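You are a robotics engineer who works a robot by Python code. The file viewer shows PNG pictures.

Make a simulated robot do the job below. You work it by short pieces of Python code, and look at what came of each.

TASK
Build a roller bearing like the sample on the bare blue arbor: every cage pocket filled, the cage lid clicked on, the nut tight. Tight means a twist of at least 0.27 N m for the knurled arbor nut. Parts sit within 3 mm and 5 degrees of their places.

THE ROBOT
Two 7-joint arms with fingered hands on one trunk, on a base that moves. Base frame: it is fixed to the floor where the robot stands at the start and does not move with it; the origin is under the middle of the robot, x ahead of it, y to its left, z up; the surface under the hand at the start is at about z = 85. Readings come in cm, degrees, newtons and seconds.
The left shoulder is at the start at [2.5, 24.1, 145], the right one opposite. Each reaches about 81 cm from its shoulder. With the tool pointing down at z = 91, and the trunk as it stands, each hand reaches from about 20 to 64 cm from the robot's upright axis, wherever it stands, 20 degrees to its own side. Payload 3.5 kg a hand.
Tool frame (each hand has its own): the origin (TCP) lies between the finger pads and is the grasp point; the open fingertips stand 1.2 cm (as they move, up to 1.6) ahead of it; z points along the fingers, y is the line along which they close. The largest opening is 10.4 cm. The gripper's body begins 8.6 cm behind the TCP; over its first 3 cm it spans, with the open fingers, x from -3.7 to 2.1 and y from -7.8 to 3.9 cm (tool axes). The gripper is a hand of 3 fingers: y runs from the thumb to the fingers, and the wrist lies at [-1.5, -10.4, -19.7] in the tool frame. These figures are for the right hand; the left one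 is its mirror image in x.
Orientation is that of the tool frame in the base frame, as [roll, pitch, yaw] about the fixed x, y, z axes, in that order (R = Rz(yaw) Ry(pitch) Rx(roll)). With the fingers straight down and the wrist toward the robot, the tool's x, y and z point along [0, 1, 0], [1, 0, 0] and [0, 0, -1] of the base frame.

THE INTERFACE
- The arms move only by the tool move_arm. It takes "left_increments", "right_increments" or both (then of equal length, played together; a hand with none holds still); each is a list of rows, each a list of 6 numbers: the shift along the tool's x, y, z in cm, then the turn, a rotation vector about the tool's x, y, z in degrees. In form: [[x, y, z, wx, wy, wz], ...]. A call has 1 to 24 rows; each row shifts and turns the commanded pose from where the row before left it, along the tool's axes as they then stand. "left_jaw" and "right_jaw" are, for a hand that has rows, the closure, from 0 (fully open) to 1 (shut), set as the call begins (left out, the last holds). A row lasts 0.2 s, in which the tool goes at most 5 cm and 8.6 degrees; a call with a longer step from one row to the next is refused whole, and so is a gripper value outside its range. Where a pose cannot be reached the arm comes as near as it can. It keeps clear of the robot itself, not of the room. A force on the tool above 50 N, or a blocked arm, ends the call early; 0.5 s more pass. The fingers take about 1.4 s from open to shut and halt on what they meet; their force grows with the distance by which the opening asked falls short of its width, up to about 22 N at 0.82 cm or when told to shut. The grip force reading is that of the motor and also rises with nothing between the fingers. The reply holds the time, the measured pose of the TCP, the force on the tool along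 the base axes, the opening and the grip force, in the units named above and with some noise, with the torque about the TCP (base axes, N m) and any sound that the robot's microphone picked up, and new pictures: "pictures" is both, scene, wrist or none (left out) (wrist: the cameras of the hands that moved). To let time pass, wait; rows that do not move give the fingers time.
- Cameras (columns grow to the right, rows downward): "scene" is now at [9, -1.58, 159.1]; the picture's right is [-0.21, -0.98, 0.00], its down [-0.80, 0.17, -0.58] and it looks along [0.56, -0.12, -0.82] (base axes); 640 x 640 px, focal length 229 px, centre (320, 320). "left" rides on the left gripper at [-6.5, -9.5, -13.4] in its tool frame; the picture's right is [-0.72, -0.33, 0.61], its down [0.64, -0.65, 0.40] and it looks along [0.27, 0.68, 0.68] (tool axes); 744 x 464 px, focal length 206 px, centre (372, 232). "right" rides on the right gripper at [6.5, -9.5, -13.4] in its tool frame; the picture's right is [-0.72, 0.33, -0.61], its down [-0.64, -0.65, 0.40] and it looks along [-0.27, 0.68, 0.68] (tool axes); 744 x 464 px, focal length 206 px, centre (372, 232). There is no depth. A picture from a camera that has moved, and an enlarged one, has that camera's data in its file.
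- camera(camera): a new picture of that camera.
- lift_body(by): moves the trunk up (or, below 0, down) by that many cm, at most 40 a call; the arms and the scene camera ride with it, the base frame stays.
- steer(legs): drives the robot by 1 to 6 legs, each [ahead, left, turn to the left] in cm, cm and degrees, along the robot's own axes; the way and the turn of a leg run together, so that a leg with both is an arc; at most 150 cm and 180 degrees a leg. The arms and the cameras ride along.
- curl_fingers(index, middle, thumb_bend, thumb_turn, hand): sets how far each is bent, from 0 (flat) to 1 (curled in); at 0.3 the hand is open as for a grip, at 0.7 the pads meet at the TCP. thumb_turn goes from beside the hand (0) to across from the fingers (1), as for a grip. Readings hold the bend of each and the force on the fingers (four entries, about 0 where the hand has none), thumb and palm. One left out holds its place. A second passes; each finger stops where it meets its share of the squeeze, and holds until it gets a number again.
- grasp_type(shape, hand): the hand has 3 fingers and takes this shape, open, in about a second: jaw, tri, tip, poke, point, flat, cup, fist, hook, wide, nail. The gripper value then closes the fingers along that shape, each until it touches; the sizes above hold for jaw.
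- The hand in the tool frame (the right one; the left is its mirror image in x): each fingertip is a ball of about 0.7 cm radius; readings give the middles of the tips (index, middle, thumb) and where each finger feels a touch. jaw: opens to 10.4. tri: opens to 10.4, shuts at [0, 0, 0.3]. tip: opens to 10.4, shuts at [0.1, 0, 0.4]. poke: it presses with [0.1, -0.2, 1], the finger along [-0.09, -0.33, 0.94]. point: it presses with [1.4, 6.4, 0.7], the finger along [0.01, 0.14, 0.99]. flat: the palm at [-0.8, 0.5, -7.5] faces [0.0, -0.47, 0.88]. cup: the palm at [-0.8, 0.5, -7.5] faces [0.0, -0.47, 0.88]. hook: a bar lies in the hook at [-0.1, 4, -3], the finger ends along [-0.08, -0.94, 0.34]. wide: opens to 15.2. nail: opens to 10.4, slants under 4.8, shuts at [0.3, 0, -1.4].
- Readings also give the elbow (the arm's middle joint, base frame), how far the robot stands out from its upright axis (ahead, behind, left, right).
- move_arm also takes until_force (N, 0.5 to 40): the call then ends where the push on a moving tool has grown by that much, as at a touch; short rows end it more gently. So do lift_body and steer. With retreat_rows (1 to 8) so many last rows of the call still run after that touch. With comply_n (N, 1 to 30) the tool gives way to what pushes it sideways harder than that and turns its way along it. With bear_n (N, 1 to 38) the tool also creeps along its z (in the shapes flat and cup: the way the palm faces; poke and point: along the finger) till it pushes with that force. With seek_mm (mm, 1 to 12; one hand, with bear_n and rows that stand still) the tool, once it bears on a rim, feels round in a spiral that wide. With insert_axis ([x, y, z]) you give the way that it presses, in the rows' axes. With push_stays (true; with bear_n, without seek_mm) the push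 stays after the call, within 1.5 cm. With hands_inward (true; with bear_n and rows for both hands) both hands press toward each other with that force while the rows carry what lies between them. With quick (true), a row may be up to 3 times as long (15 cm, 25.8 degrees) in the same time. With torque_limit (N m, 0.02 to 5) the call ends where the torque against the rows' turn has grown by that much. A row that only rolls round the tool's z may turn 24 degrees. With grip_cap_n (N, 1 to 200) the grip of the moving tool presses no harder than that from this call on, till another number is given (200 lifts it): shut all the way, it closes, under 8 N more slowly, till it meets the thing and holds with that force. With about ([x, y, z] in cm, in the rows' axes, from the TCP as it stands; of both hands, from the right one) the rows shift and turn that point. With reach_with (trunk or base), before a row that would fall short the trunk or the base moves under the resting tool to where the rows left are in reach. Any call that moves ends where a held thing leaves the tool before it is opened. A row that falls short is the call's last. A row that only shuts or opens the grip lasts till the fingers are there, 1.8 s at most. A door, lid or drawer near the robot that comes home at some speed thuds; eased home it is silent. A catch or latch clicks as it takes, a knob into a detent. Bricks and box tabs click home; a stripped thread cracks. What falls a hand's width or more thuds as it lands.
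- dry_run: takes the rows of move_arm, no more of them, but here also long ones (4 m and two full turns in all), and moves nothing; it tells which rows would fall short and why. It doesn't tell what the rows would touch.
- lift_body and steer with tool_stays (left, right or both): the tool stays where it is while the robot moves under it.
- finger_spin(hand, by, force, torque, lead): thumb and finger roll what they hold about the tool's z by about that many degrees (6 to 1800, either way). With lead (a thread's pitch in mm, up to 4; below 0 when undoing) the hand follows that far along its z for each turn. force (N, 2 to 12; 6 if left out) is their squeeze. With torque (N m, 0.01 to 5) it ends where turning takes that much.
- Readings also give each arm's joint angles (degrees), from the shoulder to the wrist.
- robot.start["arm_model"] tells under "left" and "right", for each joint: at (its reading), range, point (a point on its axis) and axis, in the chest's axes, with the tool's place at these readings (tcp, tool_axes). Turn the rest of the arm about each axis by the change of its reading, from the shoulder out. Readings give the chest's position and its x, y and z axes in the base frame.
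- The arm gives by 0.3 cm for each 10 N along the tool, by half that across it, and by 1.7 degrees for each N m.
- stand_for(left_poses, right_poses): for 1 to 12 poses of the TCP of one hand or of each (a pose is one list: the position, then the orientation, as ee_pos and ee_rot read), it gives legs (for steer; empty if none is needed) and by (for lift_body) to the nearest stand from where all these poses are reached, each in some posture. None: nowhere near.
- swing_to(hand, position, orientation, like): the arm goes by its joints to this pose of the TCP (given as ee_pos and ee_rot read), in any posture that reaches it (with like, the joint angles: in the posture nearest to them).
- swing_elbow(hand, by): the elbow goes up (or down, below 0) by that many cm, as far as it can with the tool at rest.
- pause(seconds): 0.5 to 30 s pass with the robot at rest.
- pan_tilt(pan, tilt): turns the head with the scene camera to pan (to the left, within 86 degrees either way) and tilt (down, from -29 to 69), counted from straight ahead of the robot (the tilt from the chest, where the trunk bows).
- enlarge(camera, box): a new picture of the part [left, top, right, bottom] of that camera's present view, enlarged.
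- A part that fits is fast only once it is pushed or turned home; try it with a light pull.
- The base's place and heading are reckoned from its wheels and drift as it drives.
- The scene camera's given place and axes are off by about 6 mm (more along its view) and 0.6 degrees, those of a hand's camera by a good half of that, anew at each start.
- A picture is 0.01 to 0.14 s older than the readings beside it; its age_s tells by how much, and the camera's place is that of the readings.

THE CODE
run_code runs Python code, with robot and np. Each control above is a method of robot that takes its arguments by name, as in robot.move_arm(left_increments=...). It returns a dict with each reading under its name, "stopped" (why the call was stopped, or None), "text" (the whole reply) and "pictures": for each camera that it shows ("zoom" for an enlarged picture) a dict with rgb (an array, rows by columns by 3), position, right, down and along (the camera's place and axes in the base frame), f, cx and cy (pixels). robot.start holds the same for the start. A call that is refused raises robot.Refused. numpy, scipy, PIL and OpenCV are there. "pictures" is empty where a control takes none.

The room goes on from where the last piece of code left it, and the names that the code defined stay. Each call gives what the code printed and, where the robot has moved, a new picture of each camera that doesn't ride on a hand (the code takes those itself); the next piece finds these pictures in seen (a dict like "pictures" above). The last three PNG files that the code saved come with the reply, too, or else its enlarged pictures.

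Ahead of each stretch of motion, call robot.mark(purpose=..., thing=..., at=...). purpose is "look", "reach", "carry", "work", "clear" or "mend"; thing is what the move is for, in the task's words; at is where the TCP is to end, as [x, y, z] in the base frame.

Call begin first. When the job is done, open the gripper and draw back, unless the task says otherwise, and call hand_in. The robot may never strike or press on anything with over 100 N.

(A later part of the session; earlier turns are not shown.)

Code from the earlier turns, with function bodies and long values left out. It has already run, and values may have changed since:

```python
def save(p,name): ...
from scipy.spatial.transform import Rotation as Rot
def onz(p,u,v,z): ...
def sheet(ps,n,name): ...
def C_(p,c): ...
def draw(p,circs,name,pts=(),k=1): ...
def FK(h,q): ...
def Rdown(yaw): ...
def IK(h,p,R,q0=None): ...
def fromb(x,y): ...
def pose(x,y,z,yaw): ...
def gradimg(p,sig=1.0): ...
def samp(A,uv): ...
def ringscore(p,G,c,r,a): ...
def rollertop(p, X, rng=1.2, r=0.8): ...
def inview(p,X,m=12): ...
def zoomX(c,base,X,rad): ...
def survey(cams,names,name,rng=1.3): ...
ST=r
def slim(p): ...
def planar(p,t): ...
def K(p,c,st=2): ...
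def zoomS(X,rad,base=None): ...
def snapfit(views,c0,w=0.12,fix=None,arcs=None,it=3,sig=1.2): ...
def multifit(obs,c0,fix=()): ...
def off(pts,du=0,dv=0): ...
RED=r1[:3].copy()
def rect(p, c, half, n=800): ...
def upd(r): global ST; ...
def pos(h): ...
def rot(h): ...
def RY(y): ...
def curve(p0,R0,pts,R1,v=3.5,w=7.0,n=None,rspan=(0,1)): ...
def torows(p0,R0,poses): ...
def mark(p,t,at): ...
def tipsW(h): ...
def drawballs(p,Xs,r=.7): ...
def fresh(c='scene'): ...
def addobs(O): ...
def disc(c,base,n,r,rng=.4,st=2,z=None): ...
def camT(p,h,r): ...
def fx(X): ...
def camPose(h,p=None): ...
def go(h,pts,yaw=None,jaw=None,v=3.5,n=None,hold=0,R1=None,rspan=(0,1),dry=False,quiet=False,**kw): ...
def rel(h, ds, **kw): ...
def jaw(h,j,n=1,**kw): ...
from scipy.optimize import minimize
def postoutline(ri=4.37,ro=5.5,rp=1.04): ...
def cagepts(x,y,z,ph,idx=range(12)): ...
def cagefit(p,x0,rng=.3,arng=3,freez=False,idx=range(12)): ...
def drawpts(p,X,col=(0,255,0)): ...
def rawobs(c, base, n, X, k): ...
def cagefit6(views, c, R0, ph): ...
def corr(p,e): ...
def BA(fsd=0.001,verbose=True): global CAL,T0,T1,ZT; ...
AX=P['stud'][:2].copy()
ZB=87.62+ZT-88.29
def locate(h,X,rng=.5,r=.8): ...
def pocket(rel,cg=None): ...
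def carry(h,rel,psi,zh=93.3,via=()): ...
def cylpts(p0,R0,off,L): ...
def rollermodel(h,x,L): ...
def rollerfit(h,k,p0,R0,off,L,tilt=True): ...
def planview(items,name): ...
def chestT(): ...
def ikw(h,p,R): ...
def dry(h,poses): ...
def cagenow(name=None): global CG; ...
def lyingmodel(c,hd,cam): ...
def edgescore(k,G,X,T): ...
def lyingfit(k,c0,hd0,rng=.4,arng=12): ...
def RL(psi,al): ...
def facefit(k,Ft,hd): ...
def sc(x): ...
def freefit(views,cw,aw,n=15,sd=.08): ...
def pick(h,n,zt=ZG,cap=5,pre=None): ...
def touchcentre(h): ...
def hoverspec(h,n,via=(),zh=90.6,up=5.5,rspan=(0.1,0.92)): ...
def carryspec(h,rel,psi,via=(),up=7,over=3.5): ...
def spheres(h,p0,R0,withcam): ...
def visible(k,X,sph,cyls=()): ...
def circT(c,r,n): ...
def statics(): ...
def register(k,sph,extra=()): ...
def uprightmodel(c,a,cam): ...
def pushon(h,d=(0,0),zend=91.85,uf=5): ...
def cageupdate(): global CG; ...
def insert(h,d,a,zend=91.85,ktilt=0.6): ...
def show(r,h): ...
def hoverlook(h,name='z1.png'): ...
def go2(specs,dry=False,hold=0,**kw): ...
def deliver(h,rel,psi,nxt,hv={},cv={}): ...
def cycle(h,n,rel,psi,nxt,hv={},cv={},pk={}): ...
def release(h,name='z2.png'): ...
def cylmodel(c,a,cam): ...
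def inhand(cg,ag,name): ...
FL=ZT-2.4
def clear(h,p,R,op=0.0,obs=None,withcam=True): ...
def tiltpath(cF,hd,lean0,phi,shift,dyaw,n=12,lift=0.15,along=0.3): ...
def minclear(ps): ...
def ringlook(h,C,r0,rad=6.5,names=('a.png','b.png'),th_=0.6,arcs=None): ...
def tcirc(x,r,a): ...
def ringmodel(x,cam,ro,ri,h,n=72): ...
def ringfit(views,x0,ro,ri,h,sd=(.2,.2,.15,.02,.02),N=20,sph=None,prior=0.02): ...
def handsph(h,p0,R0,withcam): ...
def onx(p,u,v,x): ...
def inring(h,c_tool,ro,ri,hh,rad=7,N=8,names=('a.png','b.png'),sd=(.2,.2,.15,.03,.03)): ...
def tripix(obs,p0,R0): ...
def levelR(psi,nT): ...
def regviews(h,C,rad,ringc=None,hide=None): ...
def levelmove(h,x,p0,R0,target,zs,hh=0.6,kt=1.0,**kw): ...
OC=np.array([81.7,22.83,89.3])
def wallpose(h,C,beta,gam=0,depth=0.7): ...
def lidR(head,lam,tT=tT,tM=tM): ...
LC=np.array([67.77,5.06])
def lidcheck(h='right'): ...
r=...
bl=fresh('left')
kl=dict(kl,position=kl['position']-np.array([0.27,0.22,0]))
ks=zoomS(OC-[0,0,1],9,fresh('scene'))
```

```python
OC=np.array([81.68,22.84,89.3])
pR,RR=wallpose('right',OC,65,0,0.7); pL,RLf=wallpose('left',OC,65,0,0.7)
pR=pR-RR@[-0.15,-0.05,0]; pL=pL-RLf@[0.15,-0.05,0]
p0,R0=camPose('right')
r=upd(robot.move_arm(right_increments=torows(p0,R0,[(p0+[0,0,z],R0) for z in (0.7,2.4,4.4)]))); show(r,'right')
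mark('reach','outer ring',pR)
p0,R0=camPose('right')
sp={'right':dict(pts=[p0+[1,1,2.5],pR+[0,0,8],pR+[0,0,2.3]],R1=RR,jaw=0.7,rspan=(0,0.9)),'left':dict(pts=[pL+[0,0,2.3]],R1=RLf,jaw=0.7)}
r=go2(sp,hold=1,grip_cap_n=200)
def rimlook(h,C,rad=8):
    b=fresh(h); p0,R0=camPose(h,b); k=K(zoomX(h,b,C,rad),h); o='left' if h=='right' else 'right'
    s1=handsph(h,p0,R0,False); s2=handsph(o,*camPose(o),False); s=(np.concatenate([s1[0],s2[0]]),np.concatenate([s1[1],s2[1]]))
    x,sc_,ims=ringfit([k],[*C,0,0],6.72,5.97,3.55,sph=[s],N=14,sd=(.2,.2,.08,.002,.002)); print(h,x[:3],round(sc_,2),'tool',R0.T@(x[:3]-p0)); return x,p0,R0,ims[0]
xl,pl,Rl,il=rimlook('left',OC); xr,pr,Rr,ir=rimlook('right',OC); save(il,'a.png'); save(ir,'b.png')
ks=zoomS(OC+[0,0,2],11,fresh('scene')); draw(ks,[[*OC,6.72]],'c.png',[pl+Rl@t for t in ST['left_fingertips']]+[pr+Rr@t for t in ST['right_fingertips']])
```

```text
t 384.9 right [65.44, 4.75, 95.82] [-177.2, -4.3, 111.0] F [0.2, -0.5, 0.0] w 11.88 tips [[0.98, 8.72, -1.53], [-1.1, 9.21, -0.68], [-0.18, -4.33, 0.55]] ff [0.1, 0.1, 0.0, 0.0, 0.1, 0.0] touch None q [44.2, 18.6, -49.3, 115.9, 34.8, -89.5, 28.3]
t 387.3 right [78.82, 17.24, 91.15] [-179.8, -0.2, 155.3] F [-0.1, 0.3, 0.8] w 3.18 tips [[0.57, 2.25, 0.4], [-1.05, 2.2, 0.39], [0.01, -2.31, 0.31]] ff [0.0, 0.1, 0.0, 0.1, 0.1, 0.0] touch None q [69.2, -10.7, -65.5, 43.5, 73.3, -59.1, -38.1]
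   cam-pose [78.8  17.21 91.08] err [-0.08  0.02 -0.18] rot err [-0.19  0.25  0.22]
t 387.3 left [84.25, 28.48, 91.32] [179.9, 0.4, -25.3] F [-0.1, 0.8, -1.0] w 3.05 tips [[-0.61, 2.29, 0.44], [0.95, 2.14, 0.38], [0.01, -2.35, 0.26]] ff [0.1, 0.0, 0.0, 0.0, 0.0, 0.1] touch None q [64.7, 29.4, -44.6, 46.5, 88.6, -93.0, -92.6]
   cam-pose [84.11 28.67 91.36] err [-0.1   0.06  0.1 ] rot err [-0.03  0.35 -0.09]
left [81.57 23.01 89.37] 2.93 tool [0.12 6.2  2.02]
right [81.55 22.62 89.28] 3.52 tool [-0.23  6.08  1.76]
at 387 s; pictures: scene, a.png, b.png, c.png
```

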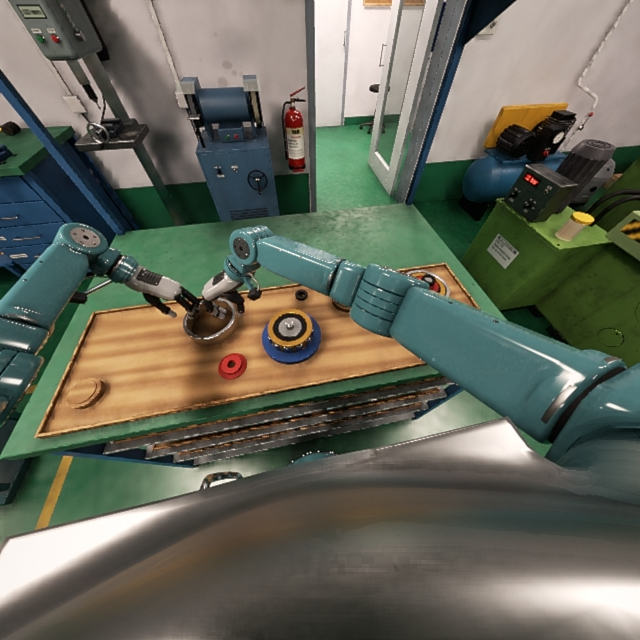

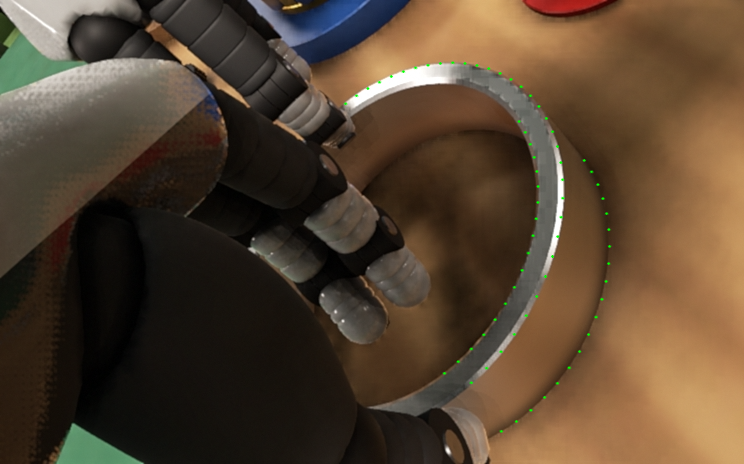

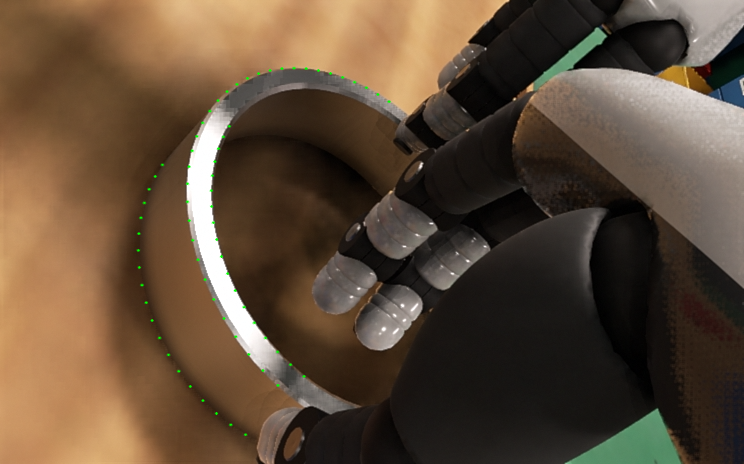

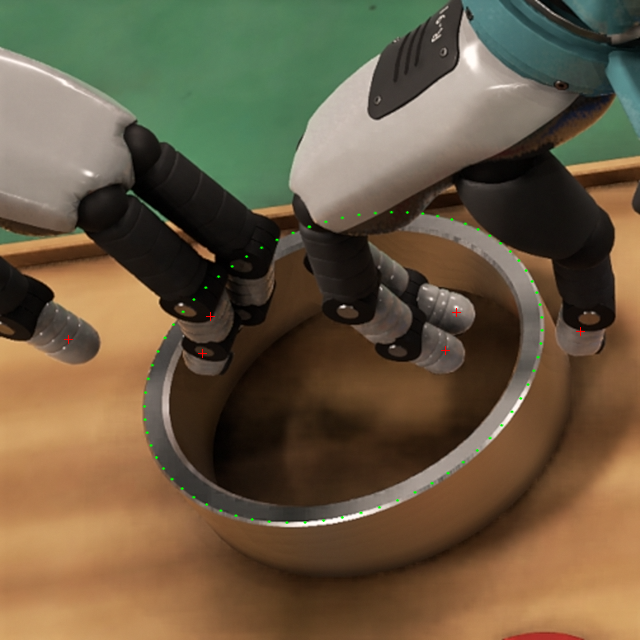

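```python
fr=np.array([0.15,0.35,0.35,0.15]); 
dl=np.array([-0.03,-0.07,2.36]); dr_=np.array([-0.06,-0.19,2.12])
r=upd(robot.move_arm(left_increments=[[*(dl*f),0,0,0] for f in fr],right_increments=[[*(dr_*f),0,0,0] for f in fr],until_force=4)); show(r,'left'); show(r,'right')
xl,pl,Rl,il=rimlook('left',OC); xr,pr,Rr,ir=rimlook('right',OC); save(il,'a.png'); save(ir,'b.png')
```

```text
t 388.7 left [84.05, 28.51, 89.02] [179.9, 0.4, -25.3] F [1.0, 0.5, 0.3] w 3.05 tips [[-0.61, 2.29, 0.44], [0.95, 2.14, 0.38], [0.01, -2.35, 0.26]] ff [0.0, 0.0, 0.1, 0.0, 0.1, 0.0] touch None q [63.9, 27.8, -44.9, 42.4, 87.8, -91.2, -96.0]
t 388.7 right [78.8, 17.08, 89.14] [-179.8, -0.2, 155.3] F [0.1, 0.4, -0.3] w 3.18 tips [[0.57, 2.25, 0.4], [-1.05, 2.2, 0.39], [0.01, -2.31, 0.31]] ff [0.0, 0.0, 0.0, 0.1, 0.0, 0.0] touch None q [70.7, -10.4, -73.6, 40.5, 81.7, -54.1, -40.2]
left [81.63 22.95 89.3 ] 2.94 tool [ 0.07  6.14 -0.35]
right [81.67 22.73 89.29] 3.62 tool [-0.12  6.41 -0.19]
at 389 s; pictures: scene, a.png, b.png
```

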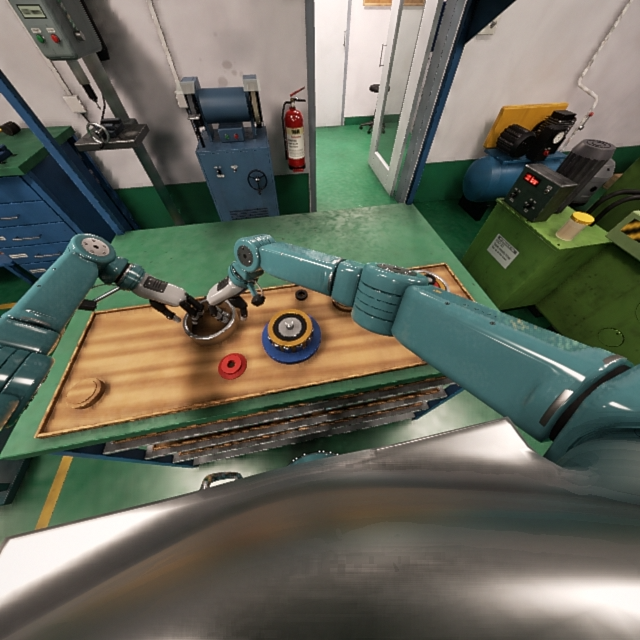

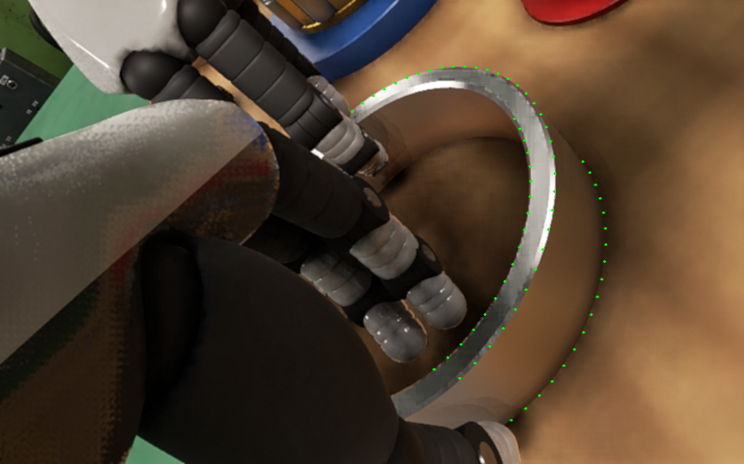

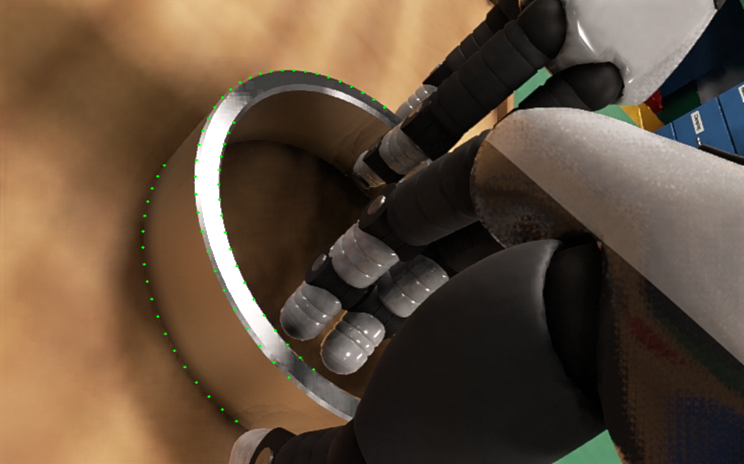

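```python
r=upd(robot.move_arm(left_increments=[[0,-0.1,0.02,0,0,0]],right_increments=[[0,0.12,0.2,0,0,0]],left_jaw=1.0,right_jaw=1.0))
r=upd(robot.move_arm(left_increments=[[0.]*6]*4,right_increments=[[0.]*6]*4,left_jaw=1.0,right_jaw=1.0)); show(r,'left'); show(r,'right'); print(r['left_ft_torque'],r['right_ft_torque'],r['left_gripper_force'],r['right_gripper_force'])
xl,pl,Rl,il=rimlook('left',OC); xr,pr,Rr,ir=rimlook('right',OC); save(il,'a.png'); save(ir,'b.png')
```

```text
t 390.7 left [84.0, 28.7, 88.95] [179.7, 0.3, -25.3] F [-2.3, -0.1, -0.1] w 0.21 tips [[-0.44, 0.66, 0.44], [1.02, 0.75, 0.39], [-0.02, -0.95, 0.34]] ff [14.2, 6.0, 0.0, 0.0, 20.0, 0.0] touch [[-0.39, 0.31, 0.4], [1.14, 0.24, 0.32], [0.07, -0.52, 0.36]] q [63.6, 27.8, -44.9, 42.3, 87.8, -91.1, -96.3]
t 390.7 right [78.98, 17.18, 88.98] [-179.8, -0.2, 155.3] F [1.1, 0.5, 0.7] w 0.55 tips [[0.57, 0.84, 0.24], [-1.05, 0.92, 0.43], [-0.01, -0.92, 0.36]] ff [8.7, 6.0, 0.0, 0.0, 14.1, 0.0] touch [[0.71, 0.44, 0.25], [-1.18, 0.38, 0.37], [-0.01, -0.32, 0.2]] q [71.5, -11.0, -76.3, 38.8, 84.9, -52.7, -41.2]
[-0.01, 0.04, -0.03] [0.03, -0.04, -0.02] 21.9 18.3
left [81.53 23.06 89.3 ] 2.72 tool [ 0.24  6.26 -0.44]
right [81.58 22.7  89.31] 3.61 tool [-0.11  6.25 -0.4 ]
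at 391 s; pictures: scene, a.png, b.png
```

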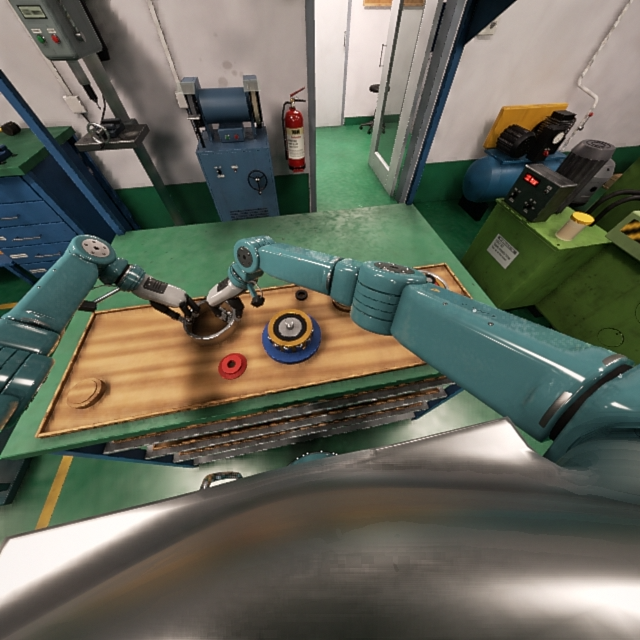

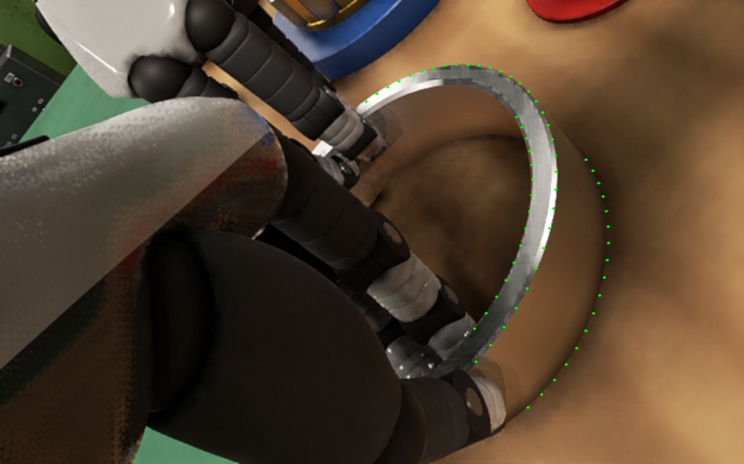

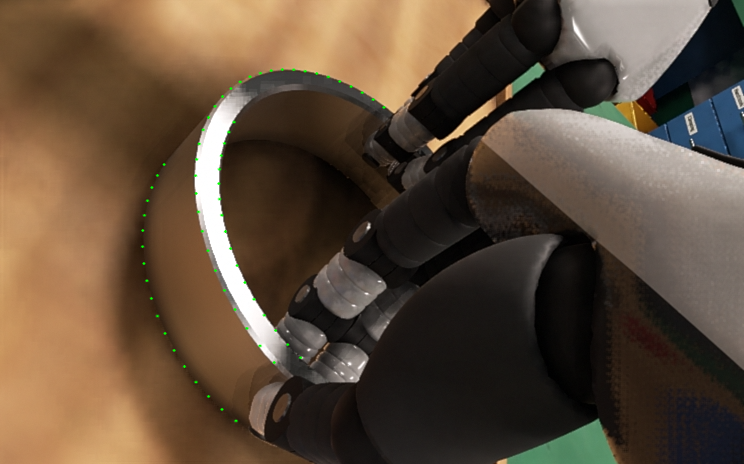

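```python
def avgR(h):
    R=camPose(h)[1]; R2=Rot.from_euler('xyz',ST[h+'_ee_rot'],degrees=True).as_matrix(); return Rot.from_matrix([R,R2]).mean().as_matrix()
def bothrows(C0,poses):
    a={}
    for h in ('left','right'):
        p0=camPose(h)[0]; R0=avgR(h); a[h+'_increments']=torows(p0,R0,[(C+dR@(p0-C0),dR@R0) for C,dR in poses])
    return a
def both(C0,poses,hold=0,**kw):
    a=bothrows(C0,poses)
    for k_ in a: a[k_]=a[k_]+[[0.]*6]*hold
    r=upd(robot.move_arm(**a,**kw)); show(r,'left'); show(r,'right'); return r
I3=np.eye(3)
mark('carry','outer ring',[65.0,-0.7,92.6])
r=both(OC,[(OC+[0,0,z],I3) for z in (0.2,0.6,1.2,1.6)],hold=2)
def outerlook(C,rad=9,reg=False,sd=(.2,.2,.2,.02,.02),hide=None):
    vs=[]; sph={h:camPose(h) for h in ('left','right')}
    cat=lambda L:(np.concatenate([s[0] for s in L]),np.concatenate([s[1] for s in L]))
    for h in ('left','right'):
        o='left' if h=='right' else 'right'; b=fresh(h); k=K(zoomX(h,b,C-[0,0,2],rad),h); s=cat([handsph(h,*camPose(h,b),False),handsph(o,*sph[o],True)])
        if reg:
            sh,sc_,Xs=reg(k,s); print(h,'reg',sh,round(sc_,2),len(Xs)); k=dict(k,position=k['position']-sh)
        vs.append((k,s))
    vs.append((zoomS(C-[0,0,2],rad+1,fresh('scene')),cat([handsph(h,*sph[h],True) for h in sph])))
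    x,s,ims=ringfit([v[0] for v in vs],[*C,0,0],6.72,5.97,3.55,sph=[v[1] for v in vs],N=16,sd=sd)
    print('outer',x[:3],np.degrees(x[3:]),round(s,2)); save(ims[0],'a.png'); save(ims[1],'b.png'); save(ims[2],'c.png'); return x,vs
x,vs=outerlook(OC+[0,0,1.4])
```

```text
t 392.4 left [84.27, 28.58, 90.43] [179.7, 0.3, -25.2] F [1.3, 1.3, -5.4] w 0.19 tips [[-0.44, 0.66, 0.44], [0.95, 0.81, 0.36], [0.1, -1.0, 0.33]] ff [13.7, 5.2, 0.1, 0.0, 20.0, 0.1] touch [[-0.41, 0.27, 0.43], [1.1, 0.29, 0.27], [0.11, -0.46, 0.24]] q [64.2, 28.9, -44.4, 45.1, 88.1, -92.5, -93.9]
t 392.4 right [78.9, 17.1, 90.36] [-179.8, -0.3, 155.4] F [-0.4, -1.4, -4.8] w 0.53 tips [[0.37, 0.72, 0.33], [-1.05, 0.92, 0.43], [0.0, -0.89, 0.24]] ff [10.7, 6.9, 0.0, 0.0, 19.1, 0.0] touch [[0.38, 0.39, 0.34], [-1.19, 0.36, 0.37], [0.02, -0.47, 0.25]] q [75.7, -9.3, -84.0, 41.9, 92.4, -50.8, -38.4]
outer [81.79 22.85 90.74] [-0.46 -0.16] 10.2
at 392 s; pictures: scene, a.png, b.png, c.png
```

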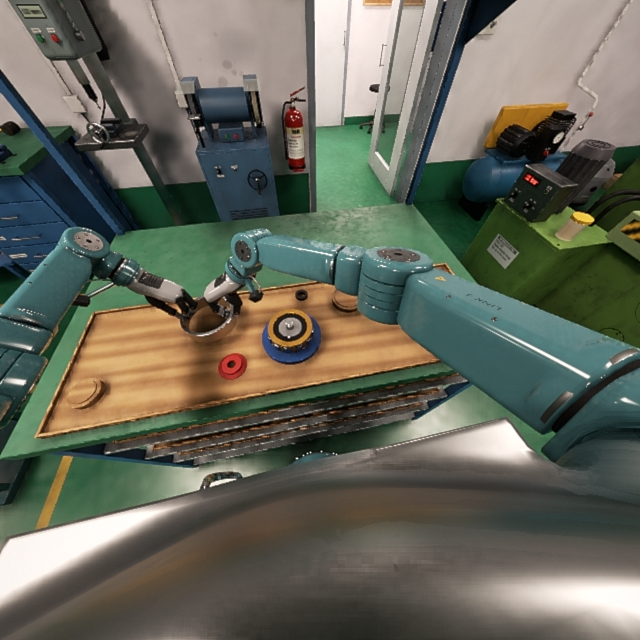

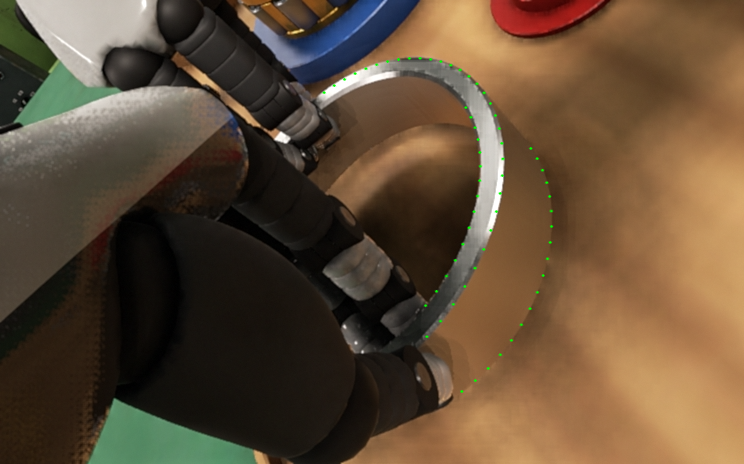

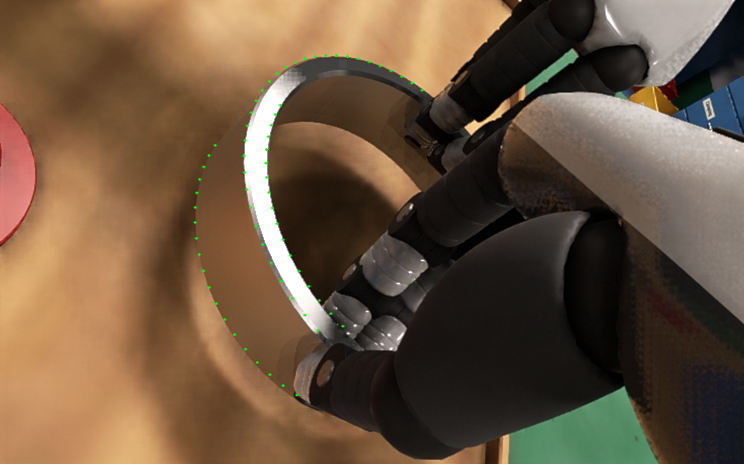

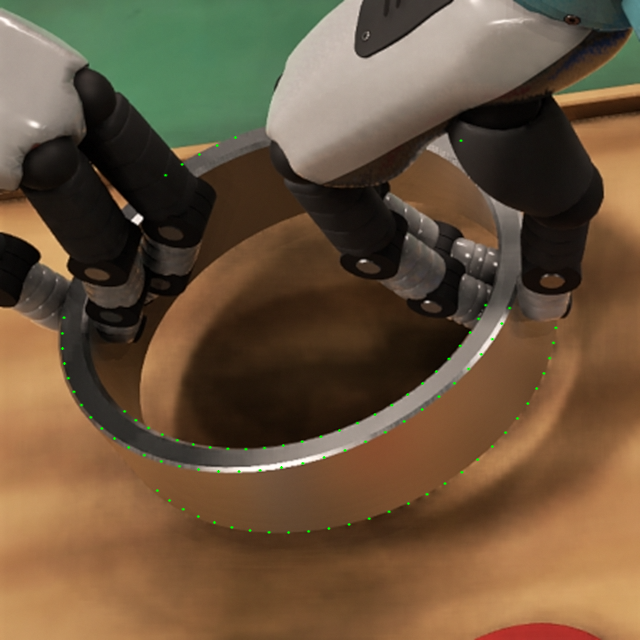

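```python
C0=np.array([81.75,22.85,90.74]); T=np.array([*AX,95.45])
cp=[C0+[0,0,8.3],T+[5,6.5,4.4],T+[0,0,4.4],T]
path=curve(C0,I3,cp,I3,v=2.1); print(len(path))
for C,_ in path:
    d=np.linalg.norm(C[:2]-AX); print(np.round([d,C[2]-3.6],1),end=' ')
a=bothrows(C0,path); print(robot.dry_run(**a)['text'].split('\n')[0])
ok=all((C[2]-3.6>94.8) or not (4.4<np.linalg.norm(C[:2]-AX)<8.5) for C,_ in path) and all((C[2]-3.6>91.7) or np.linalg.norm(C[:2]-AX)>13.5 for C,_ in path)
print(ok)
```

```text
19
[22.6 87.4] [22.6 88.2] [22.5 89.6] [22.  91.4] [21.1 93.2] [19.6 94.6] [17.8 95.5] [15.8 95.8] [13.7 95.9] [11.7 96. ] [ 9.6 96.1] [ 7.6 96.2] [ 5.6 96.2] [ 3.5 96.2] [ 1.6 95.6] [ 0.4 94.2] [ 0.1 92.9] [ 0.  92.1] [ 0.  91.9] every row is in reach
True
at 392 s; pictures: scene
```

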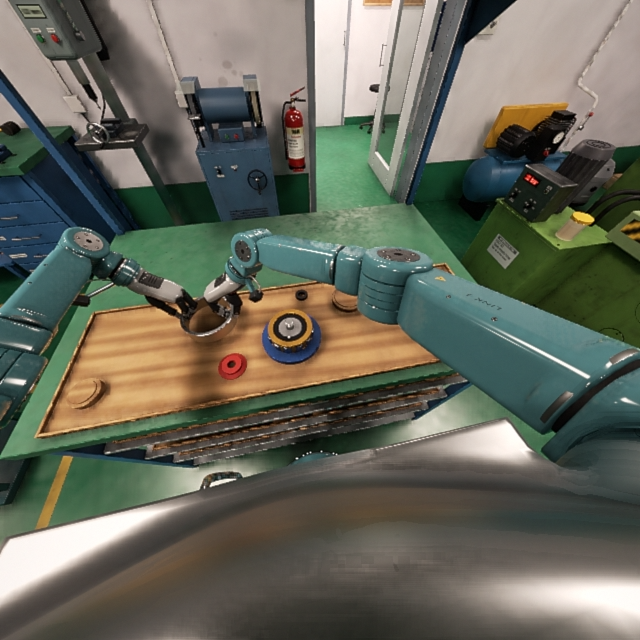

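```python
r=both(C0,path,hold=1)
def regA(k,s,ringtop=95.4):
    parts=[circT([*AX,ZB],7.78,200),circT([*AX,93.8],.87,40),circT([*AX,91.23],2.82,80),circT([*LC,91.27],5.5,120),circT([*LC,91.29],4.28,100)]
    X=np.concatenate([p[0] for p in parts]); T_=np.concatenate([p[1] for p in parts])
    ok=visible(k,X,s,[(AX,1.0,91.3,93.8),(AX,5.9,ZB,90.5),(AX,5.5,90.5,91.1)])
    # hidden by the carried ring's wall
    d=k['position']-X
    for z in np.linspace(ringtop-3.7,ringtop+.1,40):
        t=(z-X[:,2])/d[:,2]; rr=np.linalg.norm(X[:,:2]+t[:,None]*d[:,:2]-AX,axis=1); ok&=~((t>0)&(rr>5.7)&(rr<7.0))
    X,T_=X[ok],T_[ok]; G=gradimg(k,2.0); g=np.arange(-.4,.41,.04)
    b=max((edgescore(k,G,X+[a,c,0],T_),a,c) for a in g for c in g); G=gradimg(k,1.3); x0=np.array(b[1:])
    s_=minimize(lambda x:-edgescore(k,G,X+[x[0],x[1],0],T_),x0,method='Nelder-Mead',options=dict(initial_simplex=x0+np.r_[np.zeros((1,2)),np.eye(2)*.03],xatol=2e-3))
    return np.r_[s_.x,0],-s_.fun,X
if not r['stopped']:
    x,vs=outerlook(T,rad=10,reg=regA); print('to axis',AX-x[:2])
```

```text
t 394.5 left [81.38, 25.25, 98.81] [179.8, 0.0, -25.2] F [0.0, 0.4, -0.3] w 0.07 tips [[-0.73, 0.37, 0.38], [1.13, 0.3, 0.09], [-0.01, -0.04, -0.03]] ff [0.0, 0.0, 0.1, 0.1, 0.1, 0.0] touch None q [65.1, 33.2, -42.6, 67.2, 91.3, -96.4, -74.4]
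   > stopped in row 9 (right hand): the held thing left the tool; the commanded pose is now the measured one
t 394.5 right [76.11, 14.1, 98.72] [-180.0, -0.1, 155.2] F [0.4, 0.0, 0.6] w 0.0 tips [[0.63, 0.51, 0.47], [-1.1, 0.38, 0.42], [-0.06, -0.6, 0.26]] ff [0.1, 0.1, 0.0, 0.1, 0.0, 0.1] touch None q [83.7, 5.3, -83.7, 69.0, 89.9, -55.6, -21.5]
   > stopped in row 9 (right hand): the held thing left the tool; the commanded pose is now the measured one
at 394 s; pictures: scene
```

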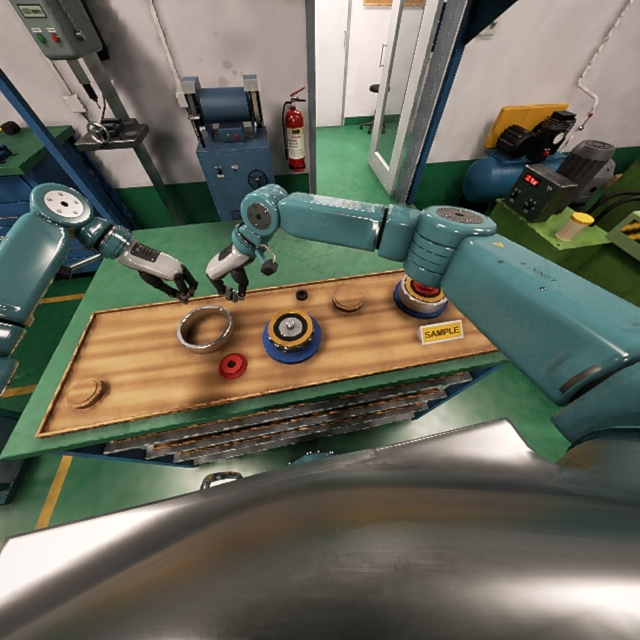

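```python
print(r['text'][-300:])
Sb=fresh('scene'); ks=zoomS([74,17,87],17,Sb); save(ks,'a.png')
C=onz(C_(Sb,'scene'),205,325,89.3) if False else None
k2=zoomS([78,24,88],10,Sb); 
best=None
G=gradimg(k2,2.0)
for a_ in np.arange(75,82,.15):
    for b_ in np.arange(21,28,.15):
        s_=edgescore(k2,G,*circT([a_,b_,89.3],6.7,72))+edgescore(k2,G,*circT([a_,b_,89.3],6.05,72))
        if best is None or s_>best[0]: best=(s_,a_,b_)
print(best); f=snapfit([k2],[best[1],best[2],89.3,6.72],w=0.15,fix=[2]); print(f); draw(k2,[f[:4]],'b.png')
RD=fx(RED); print(snapfit([ks],[*RD[:2],86.1,3.47],w=0.3,fix=[2,3],arcs=(-100,100)),RD)
bl=fresh('left'); save(K(zoomX('left',bl,f[:3],12),'left'),'c.png')
```

```text
ds out: [60.9, 24.0, 46.4, 30.6]
chest position: [28.07, 16.68, 125.01]
chest axes: [[0.9601, -0.2628, -0.0952], [0.2639, 0.9645, -0.0004], [0.0919, -0.0247, 0.9955]]
head pan, tilt: [-12.1, 54.8]
stopped in row 9 (right hand): the held thing left the tool; the commanded pose is now the measured one
(np.float64(6.844173662419549), np.float64(79.50000000000017), np.float64(24.599999999999966))
[79.6  24.61 89.3   6.78  0.01 84.  ]
[66.85 21.42 86.1   3.47  0.02 60.  ] [67.05 21.42 86.91]
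at 394 s; pictures: a.png, b.png, c.png
```

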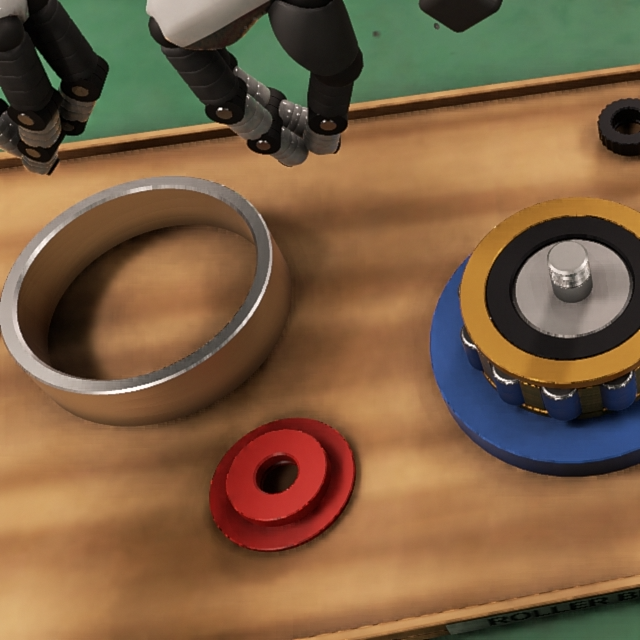

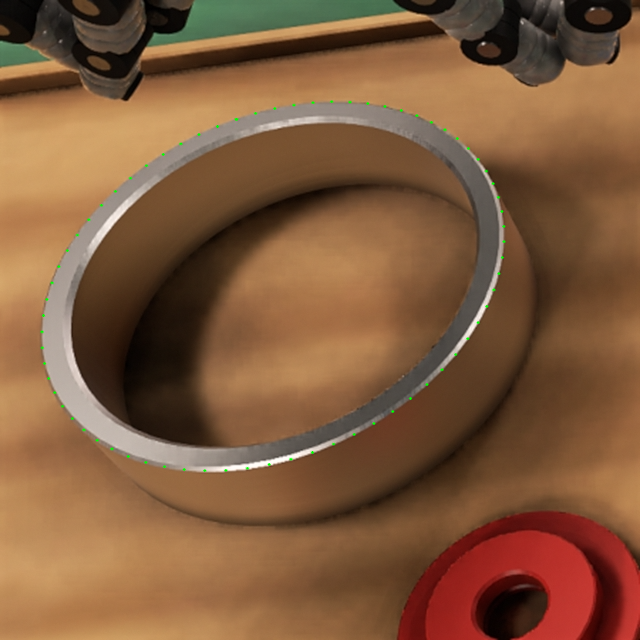

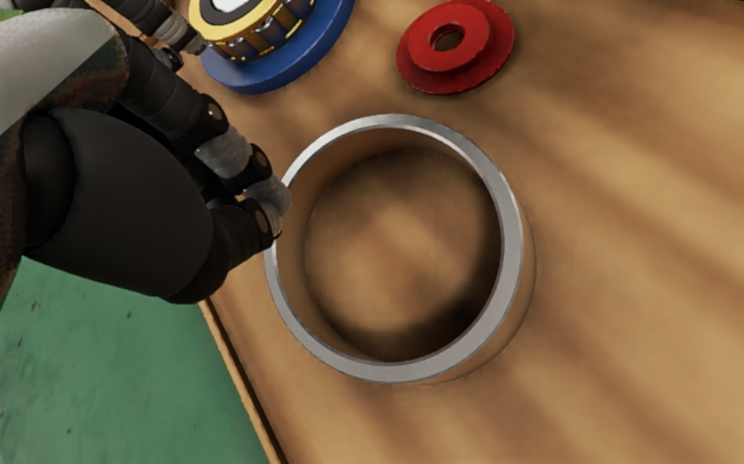

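```python
OC=np.array([79.62,24.61,89.3]); BETA=60
pR,RR=wallpose('right',OC,BETA,0,1.8); pL,RLf=wallpose('left',OC,BETA,0,1.8)
pR=pR-RR@[-0.15,-0.05,0]; pL=pL-RLf@[0.15,-0.05,0]
mark('mend','outer ring',pR)
# rigid move of both hands, so that they keep their distance
sp={'right':dict(pts=[pR+[0,0,6],pR+[0,0,3.2]],R1=RR,jaw=0.7,v=2),'left':dict(pts=[pL+[0,0,6],pL+[0,0,3.2]],R1=RLf,jaw=0.7,v=2)}
for h,pp,RRR in (('right',pR,RR),('left',pL,RLf)): print(dry(h,[(pp+[0,0,3],RRR),(pp,RRR),(pp+[.7,.4,-.2],RRR)]).split('\n')[0],np.round(ikw(h,pp,RRR)[0]))
```

```text
every row is in reach [ 73.  -6. -90.  54.  82. -44. -19.]
every row is in reach [  61.   30.  -45.   46.   89.  -92. -100.]
at 394 s; pictures: scene
```

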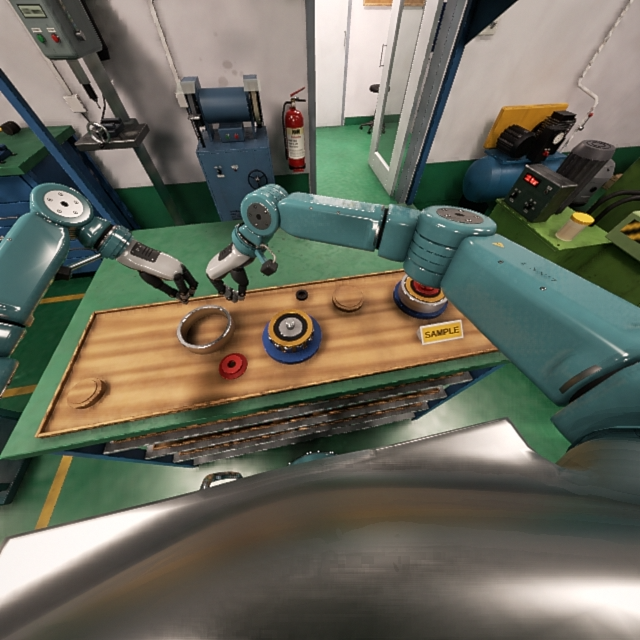

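```python
r=go2(sp,hold=1)
xl,pl,Rl,il=rimlook('left',OC); xr,pr,Rr,ir=rimlook('right',OC); save(il,'a.png'); save(ir,'b.png')
dl=Rl.T@(xl[:3]-pl)-np.array([0.15,6.27,-1.44]); dr_=Rr.T@(xr[:3]-pr)-np.array([-0.15,6.27,-1.44]); print(dl,dr_)
if max(np.abs(dl[:2]).max(),np.abs(dr_[:2]).max())<0.6:
    fr=np.array([0.1,0.25,0.3,0.25,0.1])
    r=upd(robot.move_arm(left_increments=[[*(dl*f),0,0,0] for f in fr],right_increments=[[*(dr_*f),0,0,0] for f in fr],until_force=4)); show(r,'left'); show(r,'right')
    xl,pl,Rl,il=rimlook('left',OC); xr,pr,Rr,ir=rimlook('right',OC); save(il,'a.png'); save(ir,'b.png')
```

```text
t 396.5 right [76.32, 19.21, 91.18] [179.8, 0.2, 150.4] F [0.4, -0.2, 0.0] w 3.18 tips [[0.65, 2.19, 0.39], [-1.09, 2.25, 0.36], [-0.04, -2.39, 0.36]] ff [0.1, 0.1, 0.1, 0.0, 0.0, 0.0] touch None q [76.3, -4.4, -87.9, 59.0, 81.1, -46.9, -15.8]
   cam-pose [76.41 19.08 91.14] err [ 0.07 -0.14  0.08] rot err [ 0.01 -0.27  0.22]
t 396.5 left [82.47, 30.11, 91.05] [179.9, 0.2, -30.1] F [0.2, 0.0, -0.1] w 3.03 tips [[-0.57, 2.24, 0.45], [1.08, 2.31, 0.36], [0.03, -2.39, 0.28]] ff [0.0, 0.1, 0.0, 0.0, 0.0, 0.0] touch None q [61.9, 32.4, -43.8, 52.1, 89.2, -95.7, -94.7]
   cam-pose [82.45 30.12 91.22] err [-0.19 -0.02  0.16] rot err [-0.02  0.23 -0.02]
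left [79.57 24.8  89.4 ] 2.78 tool [0.18 6.04 1.83]
right [79.68 24.4  89.29] 3.55 tool [-0.19  6.23  1.87]
[ 0.03 -0.23  3.27] [-0.04 -0.04  3.31]
t 398.4 left [82.83, 30.34, 87.86] [179.8, 0.2, -30.1] F [0.1, -0.1, 0.8] w 3.03 tips [[-0.57, 2.24, 0.45], [1.08, 2.31, 0.36], [0.03, -2.39, 0.28]] ff [0.0, 0.1, 0.0, 0.0, 0.1, 0.0] touch None q [61.4, 29.4, -44.4, 44.1, 87.6, -93.2, -100.9]
t 398.4 right [76.4, 19.1, 87.84] [179.8, 0.1, 150.4] F [1.0, -0.2, 0.0] w 3.18 tips [[0.65, 2.19, 0.39], [-1.09, 2.25, 0.36], [-0.04, -2.39, 0.36]] ff [0.0, 0.0, 0.1, 0.0, 0.0, 0.0] touch None q [73.1, -6.2, -89.7, 53.5, 82.7, -43.4, -20.4]
left [79.7  24.85 89.27] 2.51 tool [ 0.02  6.32 -1.53]
right [79.72 24.77 89.28] 3.55 tool [-0.14  6.53 -1.39]
at 398 s; pictures: scene, a.png, b.png
```

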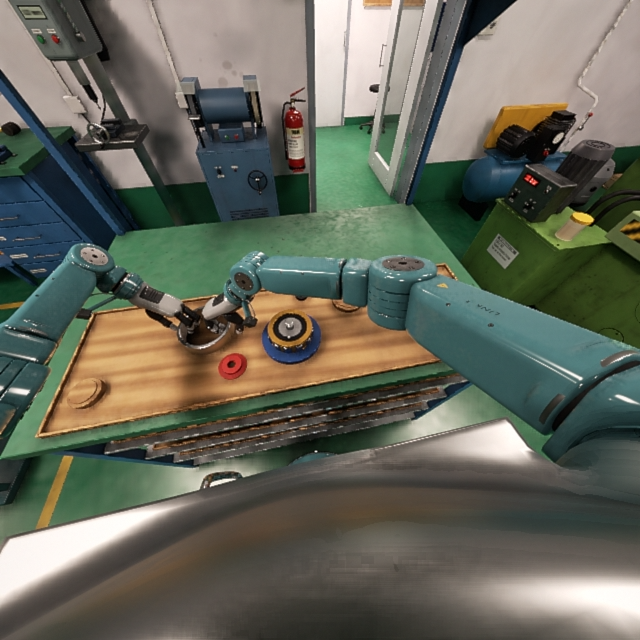

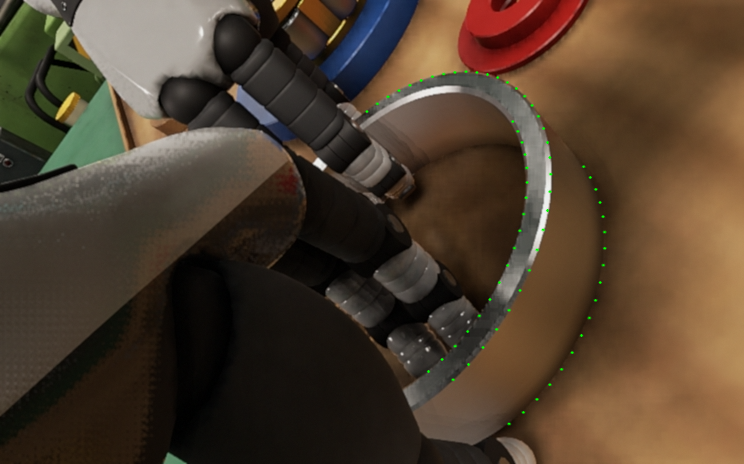

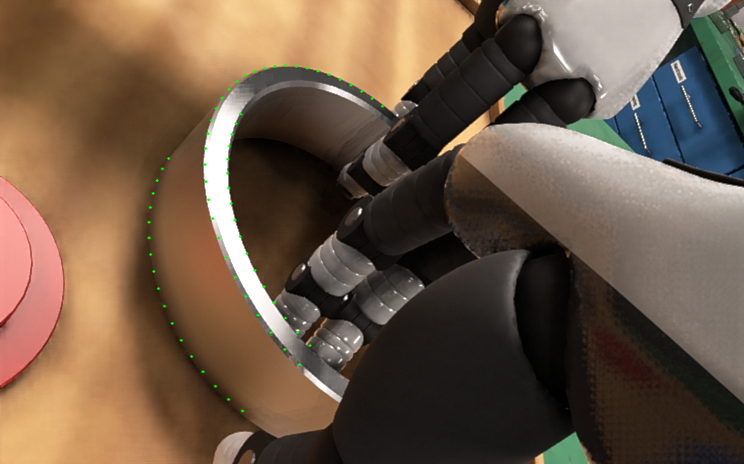

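```python
r=upd(robot.move_arm(left_increments=[[-0.08,0.03,-0.04,0,0,0]],right_increments=[[0,0.2,0.08,0,0,0]],left_jaw=1.0,right_jaw=1.0))
r=upd(robot.move_arm(left_increments=[[0.]*6]*5,right_increments=[[0.]*6]*5,left_jaw=1.0,right_jaw=1.0)); show(r,'left'); show(r,'right')
def depthlook(C):
    out=[]
    for h in ('left','right'):
        b=fresh(h); p0,R0=camPose(h,b); k=K(zoomX(h,b,C-[0,0,1],8),h); o='left' if h=='right' else 'right'
        s1=handsph(h,p0,R0,False); s2=handsph(o,*camPose(o),False); s=(np.concatenate([s1[0],s2[0]]),np.concatenate([s1[1],s2[1]]))
        c=p0+R0@[0,6.27,DEP[h]]
        x,sc_,ims=ringfit([k],[*c,0,0],6.72,5.97,3.55,sph=[s],N=14,sd=(.15,.15,.2,.015,.015)); n=np.array([x[3],x[4],1]); ct=R0.T@(x[:3]-p0); nt=R0.T@n
        zw=ct[2]-(nt[0]*(0-ct[0])+nt[1]*(0-ct[1]))/nt[2]
        print(h,'centre in tool',ct,'rim z at pinch',round(zw,2),'tilt',np.degrees(x[3:]),round(sc_,2)); out.append(ims[0])
    sheet(out,2,'a.png')
DEP={'left':-1.5,'right':-1.5}
depthlook(OC)
if min(r['left_finger forces'][4],r['right_finger forces'][4])>14:
    mark('carry','outer ring',[64.6,-0.4,92.5])
    r=both(OC,[(OC+[0,0,z],I3) for z in (0.15,0.45,0.85,1.25,1.55,1.7)],hold=1); depthlook(OC+[0,0,1.5])
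```

```text
t 400.6 left [82.63, 30.29, 88.01] [179.8, 0.1, -29.7] F [-2.6, -1.0, 1.3] w 0.38 tips [[-1.15, 0.85, 0.37], [1.08, 0.78, 0.43], [-0.33, -1.0, 0.32]] ff [14.5, 6.9, 0.1, 0.0, 19.7, 0.0] touch [[-1.18, 0.33, 0.42], [1.08, 0.31, 0.27], [-0.29, -0.62, 0.31]] q [60.9, 29.8, -44.2, 45.2, 87.7, -93.0, -100.1]
t 400.6 right [76.48, 19.36, 87.66] [179.6, 0.3, 150.2] F [3.0, 3.2, -0.1] w 0.39 tips [[1.21, 0.77, 0.42], [-1.12, 0.86, 0.4], [0.29, -1.0, 0.25]] ff [17.9, 8.8, 0.0, 0.0, 21.4, 0.0] touch [[1.22, 0.41, 0.39], [-1.25, 0.41, 0.42], [0.21, -0.48, 0.37]] q [73.0, -6.7, -89.7, 52.7, 82.6, -43.1, -20.6]
left centre in tool [-0.26  6.22 -1.42] rim z at pinch -1.39 tilt [-0.17  0.56] 2.63
right centre in tool [ 0.13  6.36 -1.46] rim z at pinch -1.46 tilt [-1.02  0.22] 3.51
t 402.5 left [82.78, 30.39, 89.44] [179.8, 0.1, -29.8] F [-0.5, -3.7, -4.9] w 0.36 tips [[-1.2, 0.66, 0.44], [0.99, 0.78, 0.28], [-0.41, -1.08, 0.27]] ff [18.7, 6.1, 0.0, 0.1, 20.7, 0.0] touch [[-1.21, 0.34, 0.31], [1.11, 0.23, 0.3], [-0.42, -0.63, 0.35]] q [61.3, 31.0, -43.6, 48.2, 88.1, -94.4, -97.8]
t 402.5 right [76.42, 19.52, 89.27] [-179.9, -0.2, 150.3] F [1.4, 3.2, -4.2] w 0.4 tips [[0.62, 0.81, 0.32], [-1.02, 0.94, 0.4], [0.06, -0.95, 0.22]] ff [13.1, 8.3, 0.0, 0.0, 19.0, 0.0] touch [[0.75, 0.38, 0.28], [-1.12, 0.49, 0.38], [0.08, -0.53, 0.23]] q [74.5, -6.3, -89.0, 54.6, 82.6, -45.2, -18.8]
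left centre in tool [-0.19  6.15 -1.46] rim z at pinch -1.44 tilt [ 2.09 -0.85] 2.75
right centre in tool [-0.07  6.17 -1.68] rim z at pinch -1.68 tilt [ 1.73 -0.81] 3.43
at 402 s; pictures: scene, a.png
```

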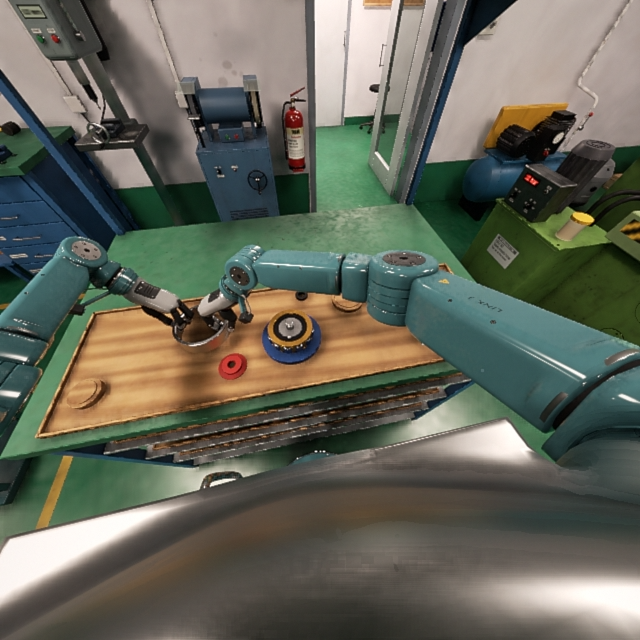

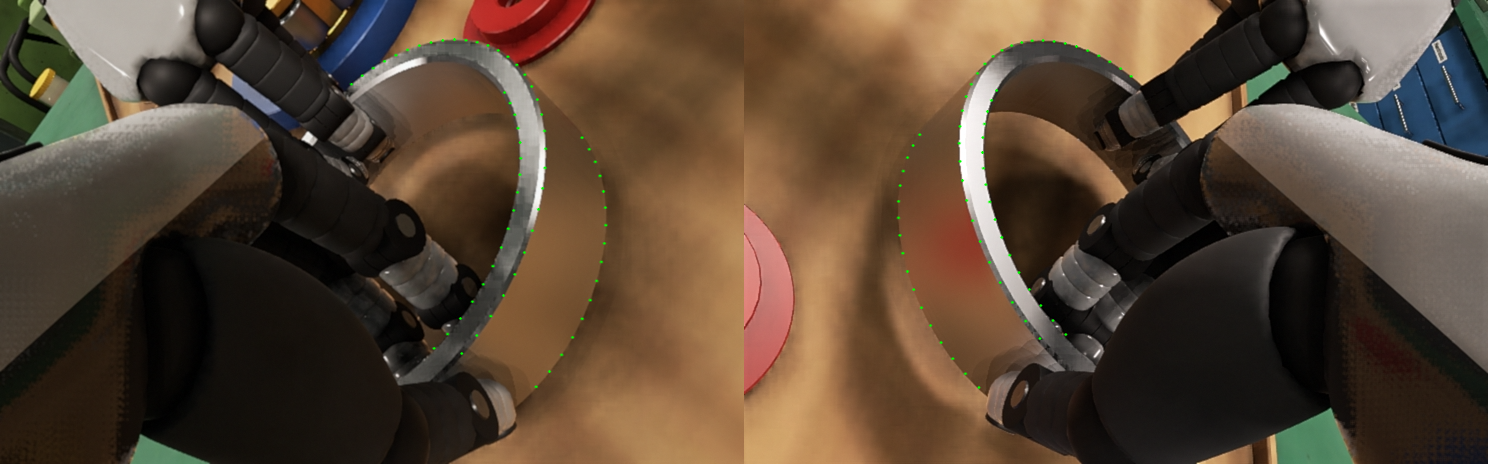

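```python
C0=OC+[0,0,1.5]; u=(AX-C0[:2]); u/=np.linalg.norm(u); C1=np.r_[AX-u*17.8,C0[2]+1.2]
path=curve(C0,I3,[C1],I3,n=9)
r=both(C0,path,hold=1); depthlook(C1)
```

```text
t 404.8 left [79.95, 25.99, 90.87] [179.8, 0.1, -30.0] F [0.0, -0.2, -4.6] w 0.36 tips [[-0.09, 0.72, 0.35], [0.97, 0.78, 0.33], [-0.03, -1.03, 0.22]] ff [17.2, 9.8, 0.1, 0.0, 20.9, 0.1] touch [[-0.07, 0.37, 0.3], [0.79, 0.51, 0.37], [0.02, -0.5, 0.17]] q [57.7, 31.3, -43.0, 62.4, 88.0, -92.9, -86.2]
t 404.8 right [73.89, 14.98, 90.75] [-179.9, -0.1, 150.2] F [0.2, 0.2, -4.0] w 0.39 tips [[0.62, 0.81, 0.32], [-1.02, 0.94, 0.4], [0.06, -0.95, 0.22]] ff [12.4, 7.8, 0.0, 0.1, 19.6, 0.1] touch [[0.7, 0.42, 0.36], [-1.08, 0.38, 0.45], [0.06, -0.53, 0.15]] q [75.9, 6.0, -89.5, 72.6, 78.5, -46.4, -10.9]
left centre in tool [ 0.14  6.22 -1.5 ] rim z at pinch -1.44 tilt [0.83 0.3 ] 2.94
right centre in tool [-0.08  6.25 -1.54] rim z at pinch -1.58 tilt [1.11 0.12] 3.63
at 405 s; pictures: scene, a.png
```

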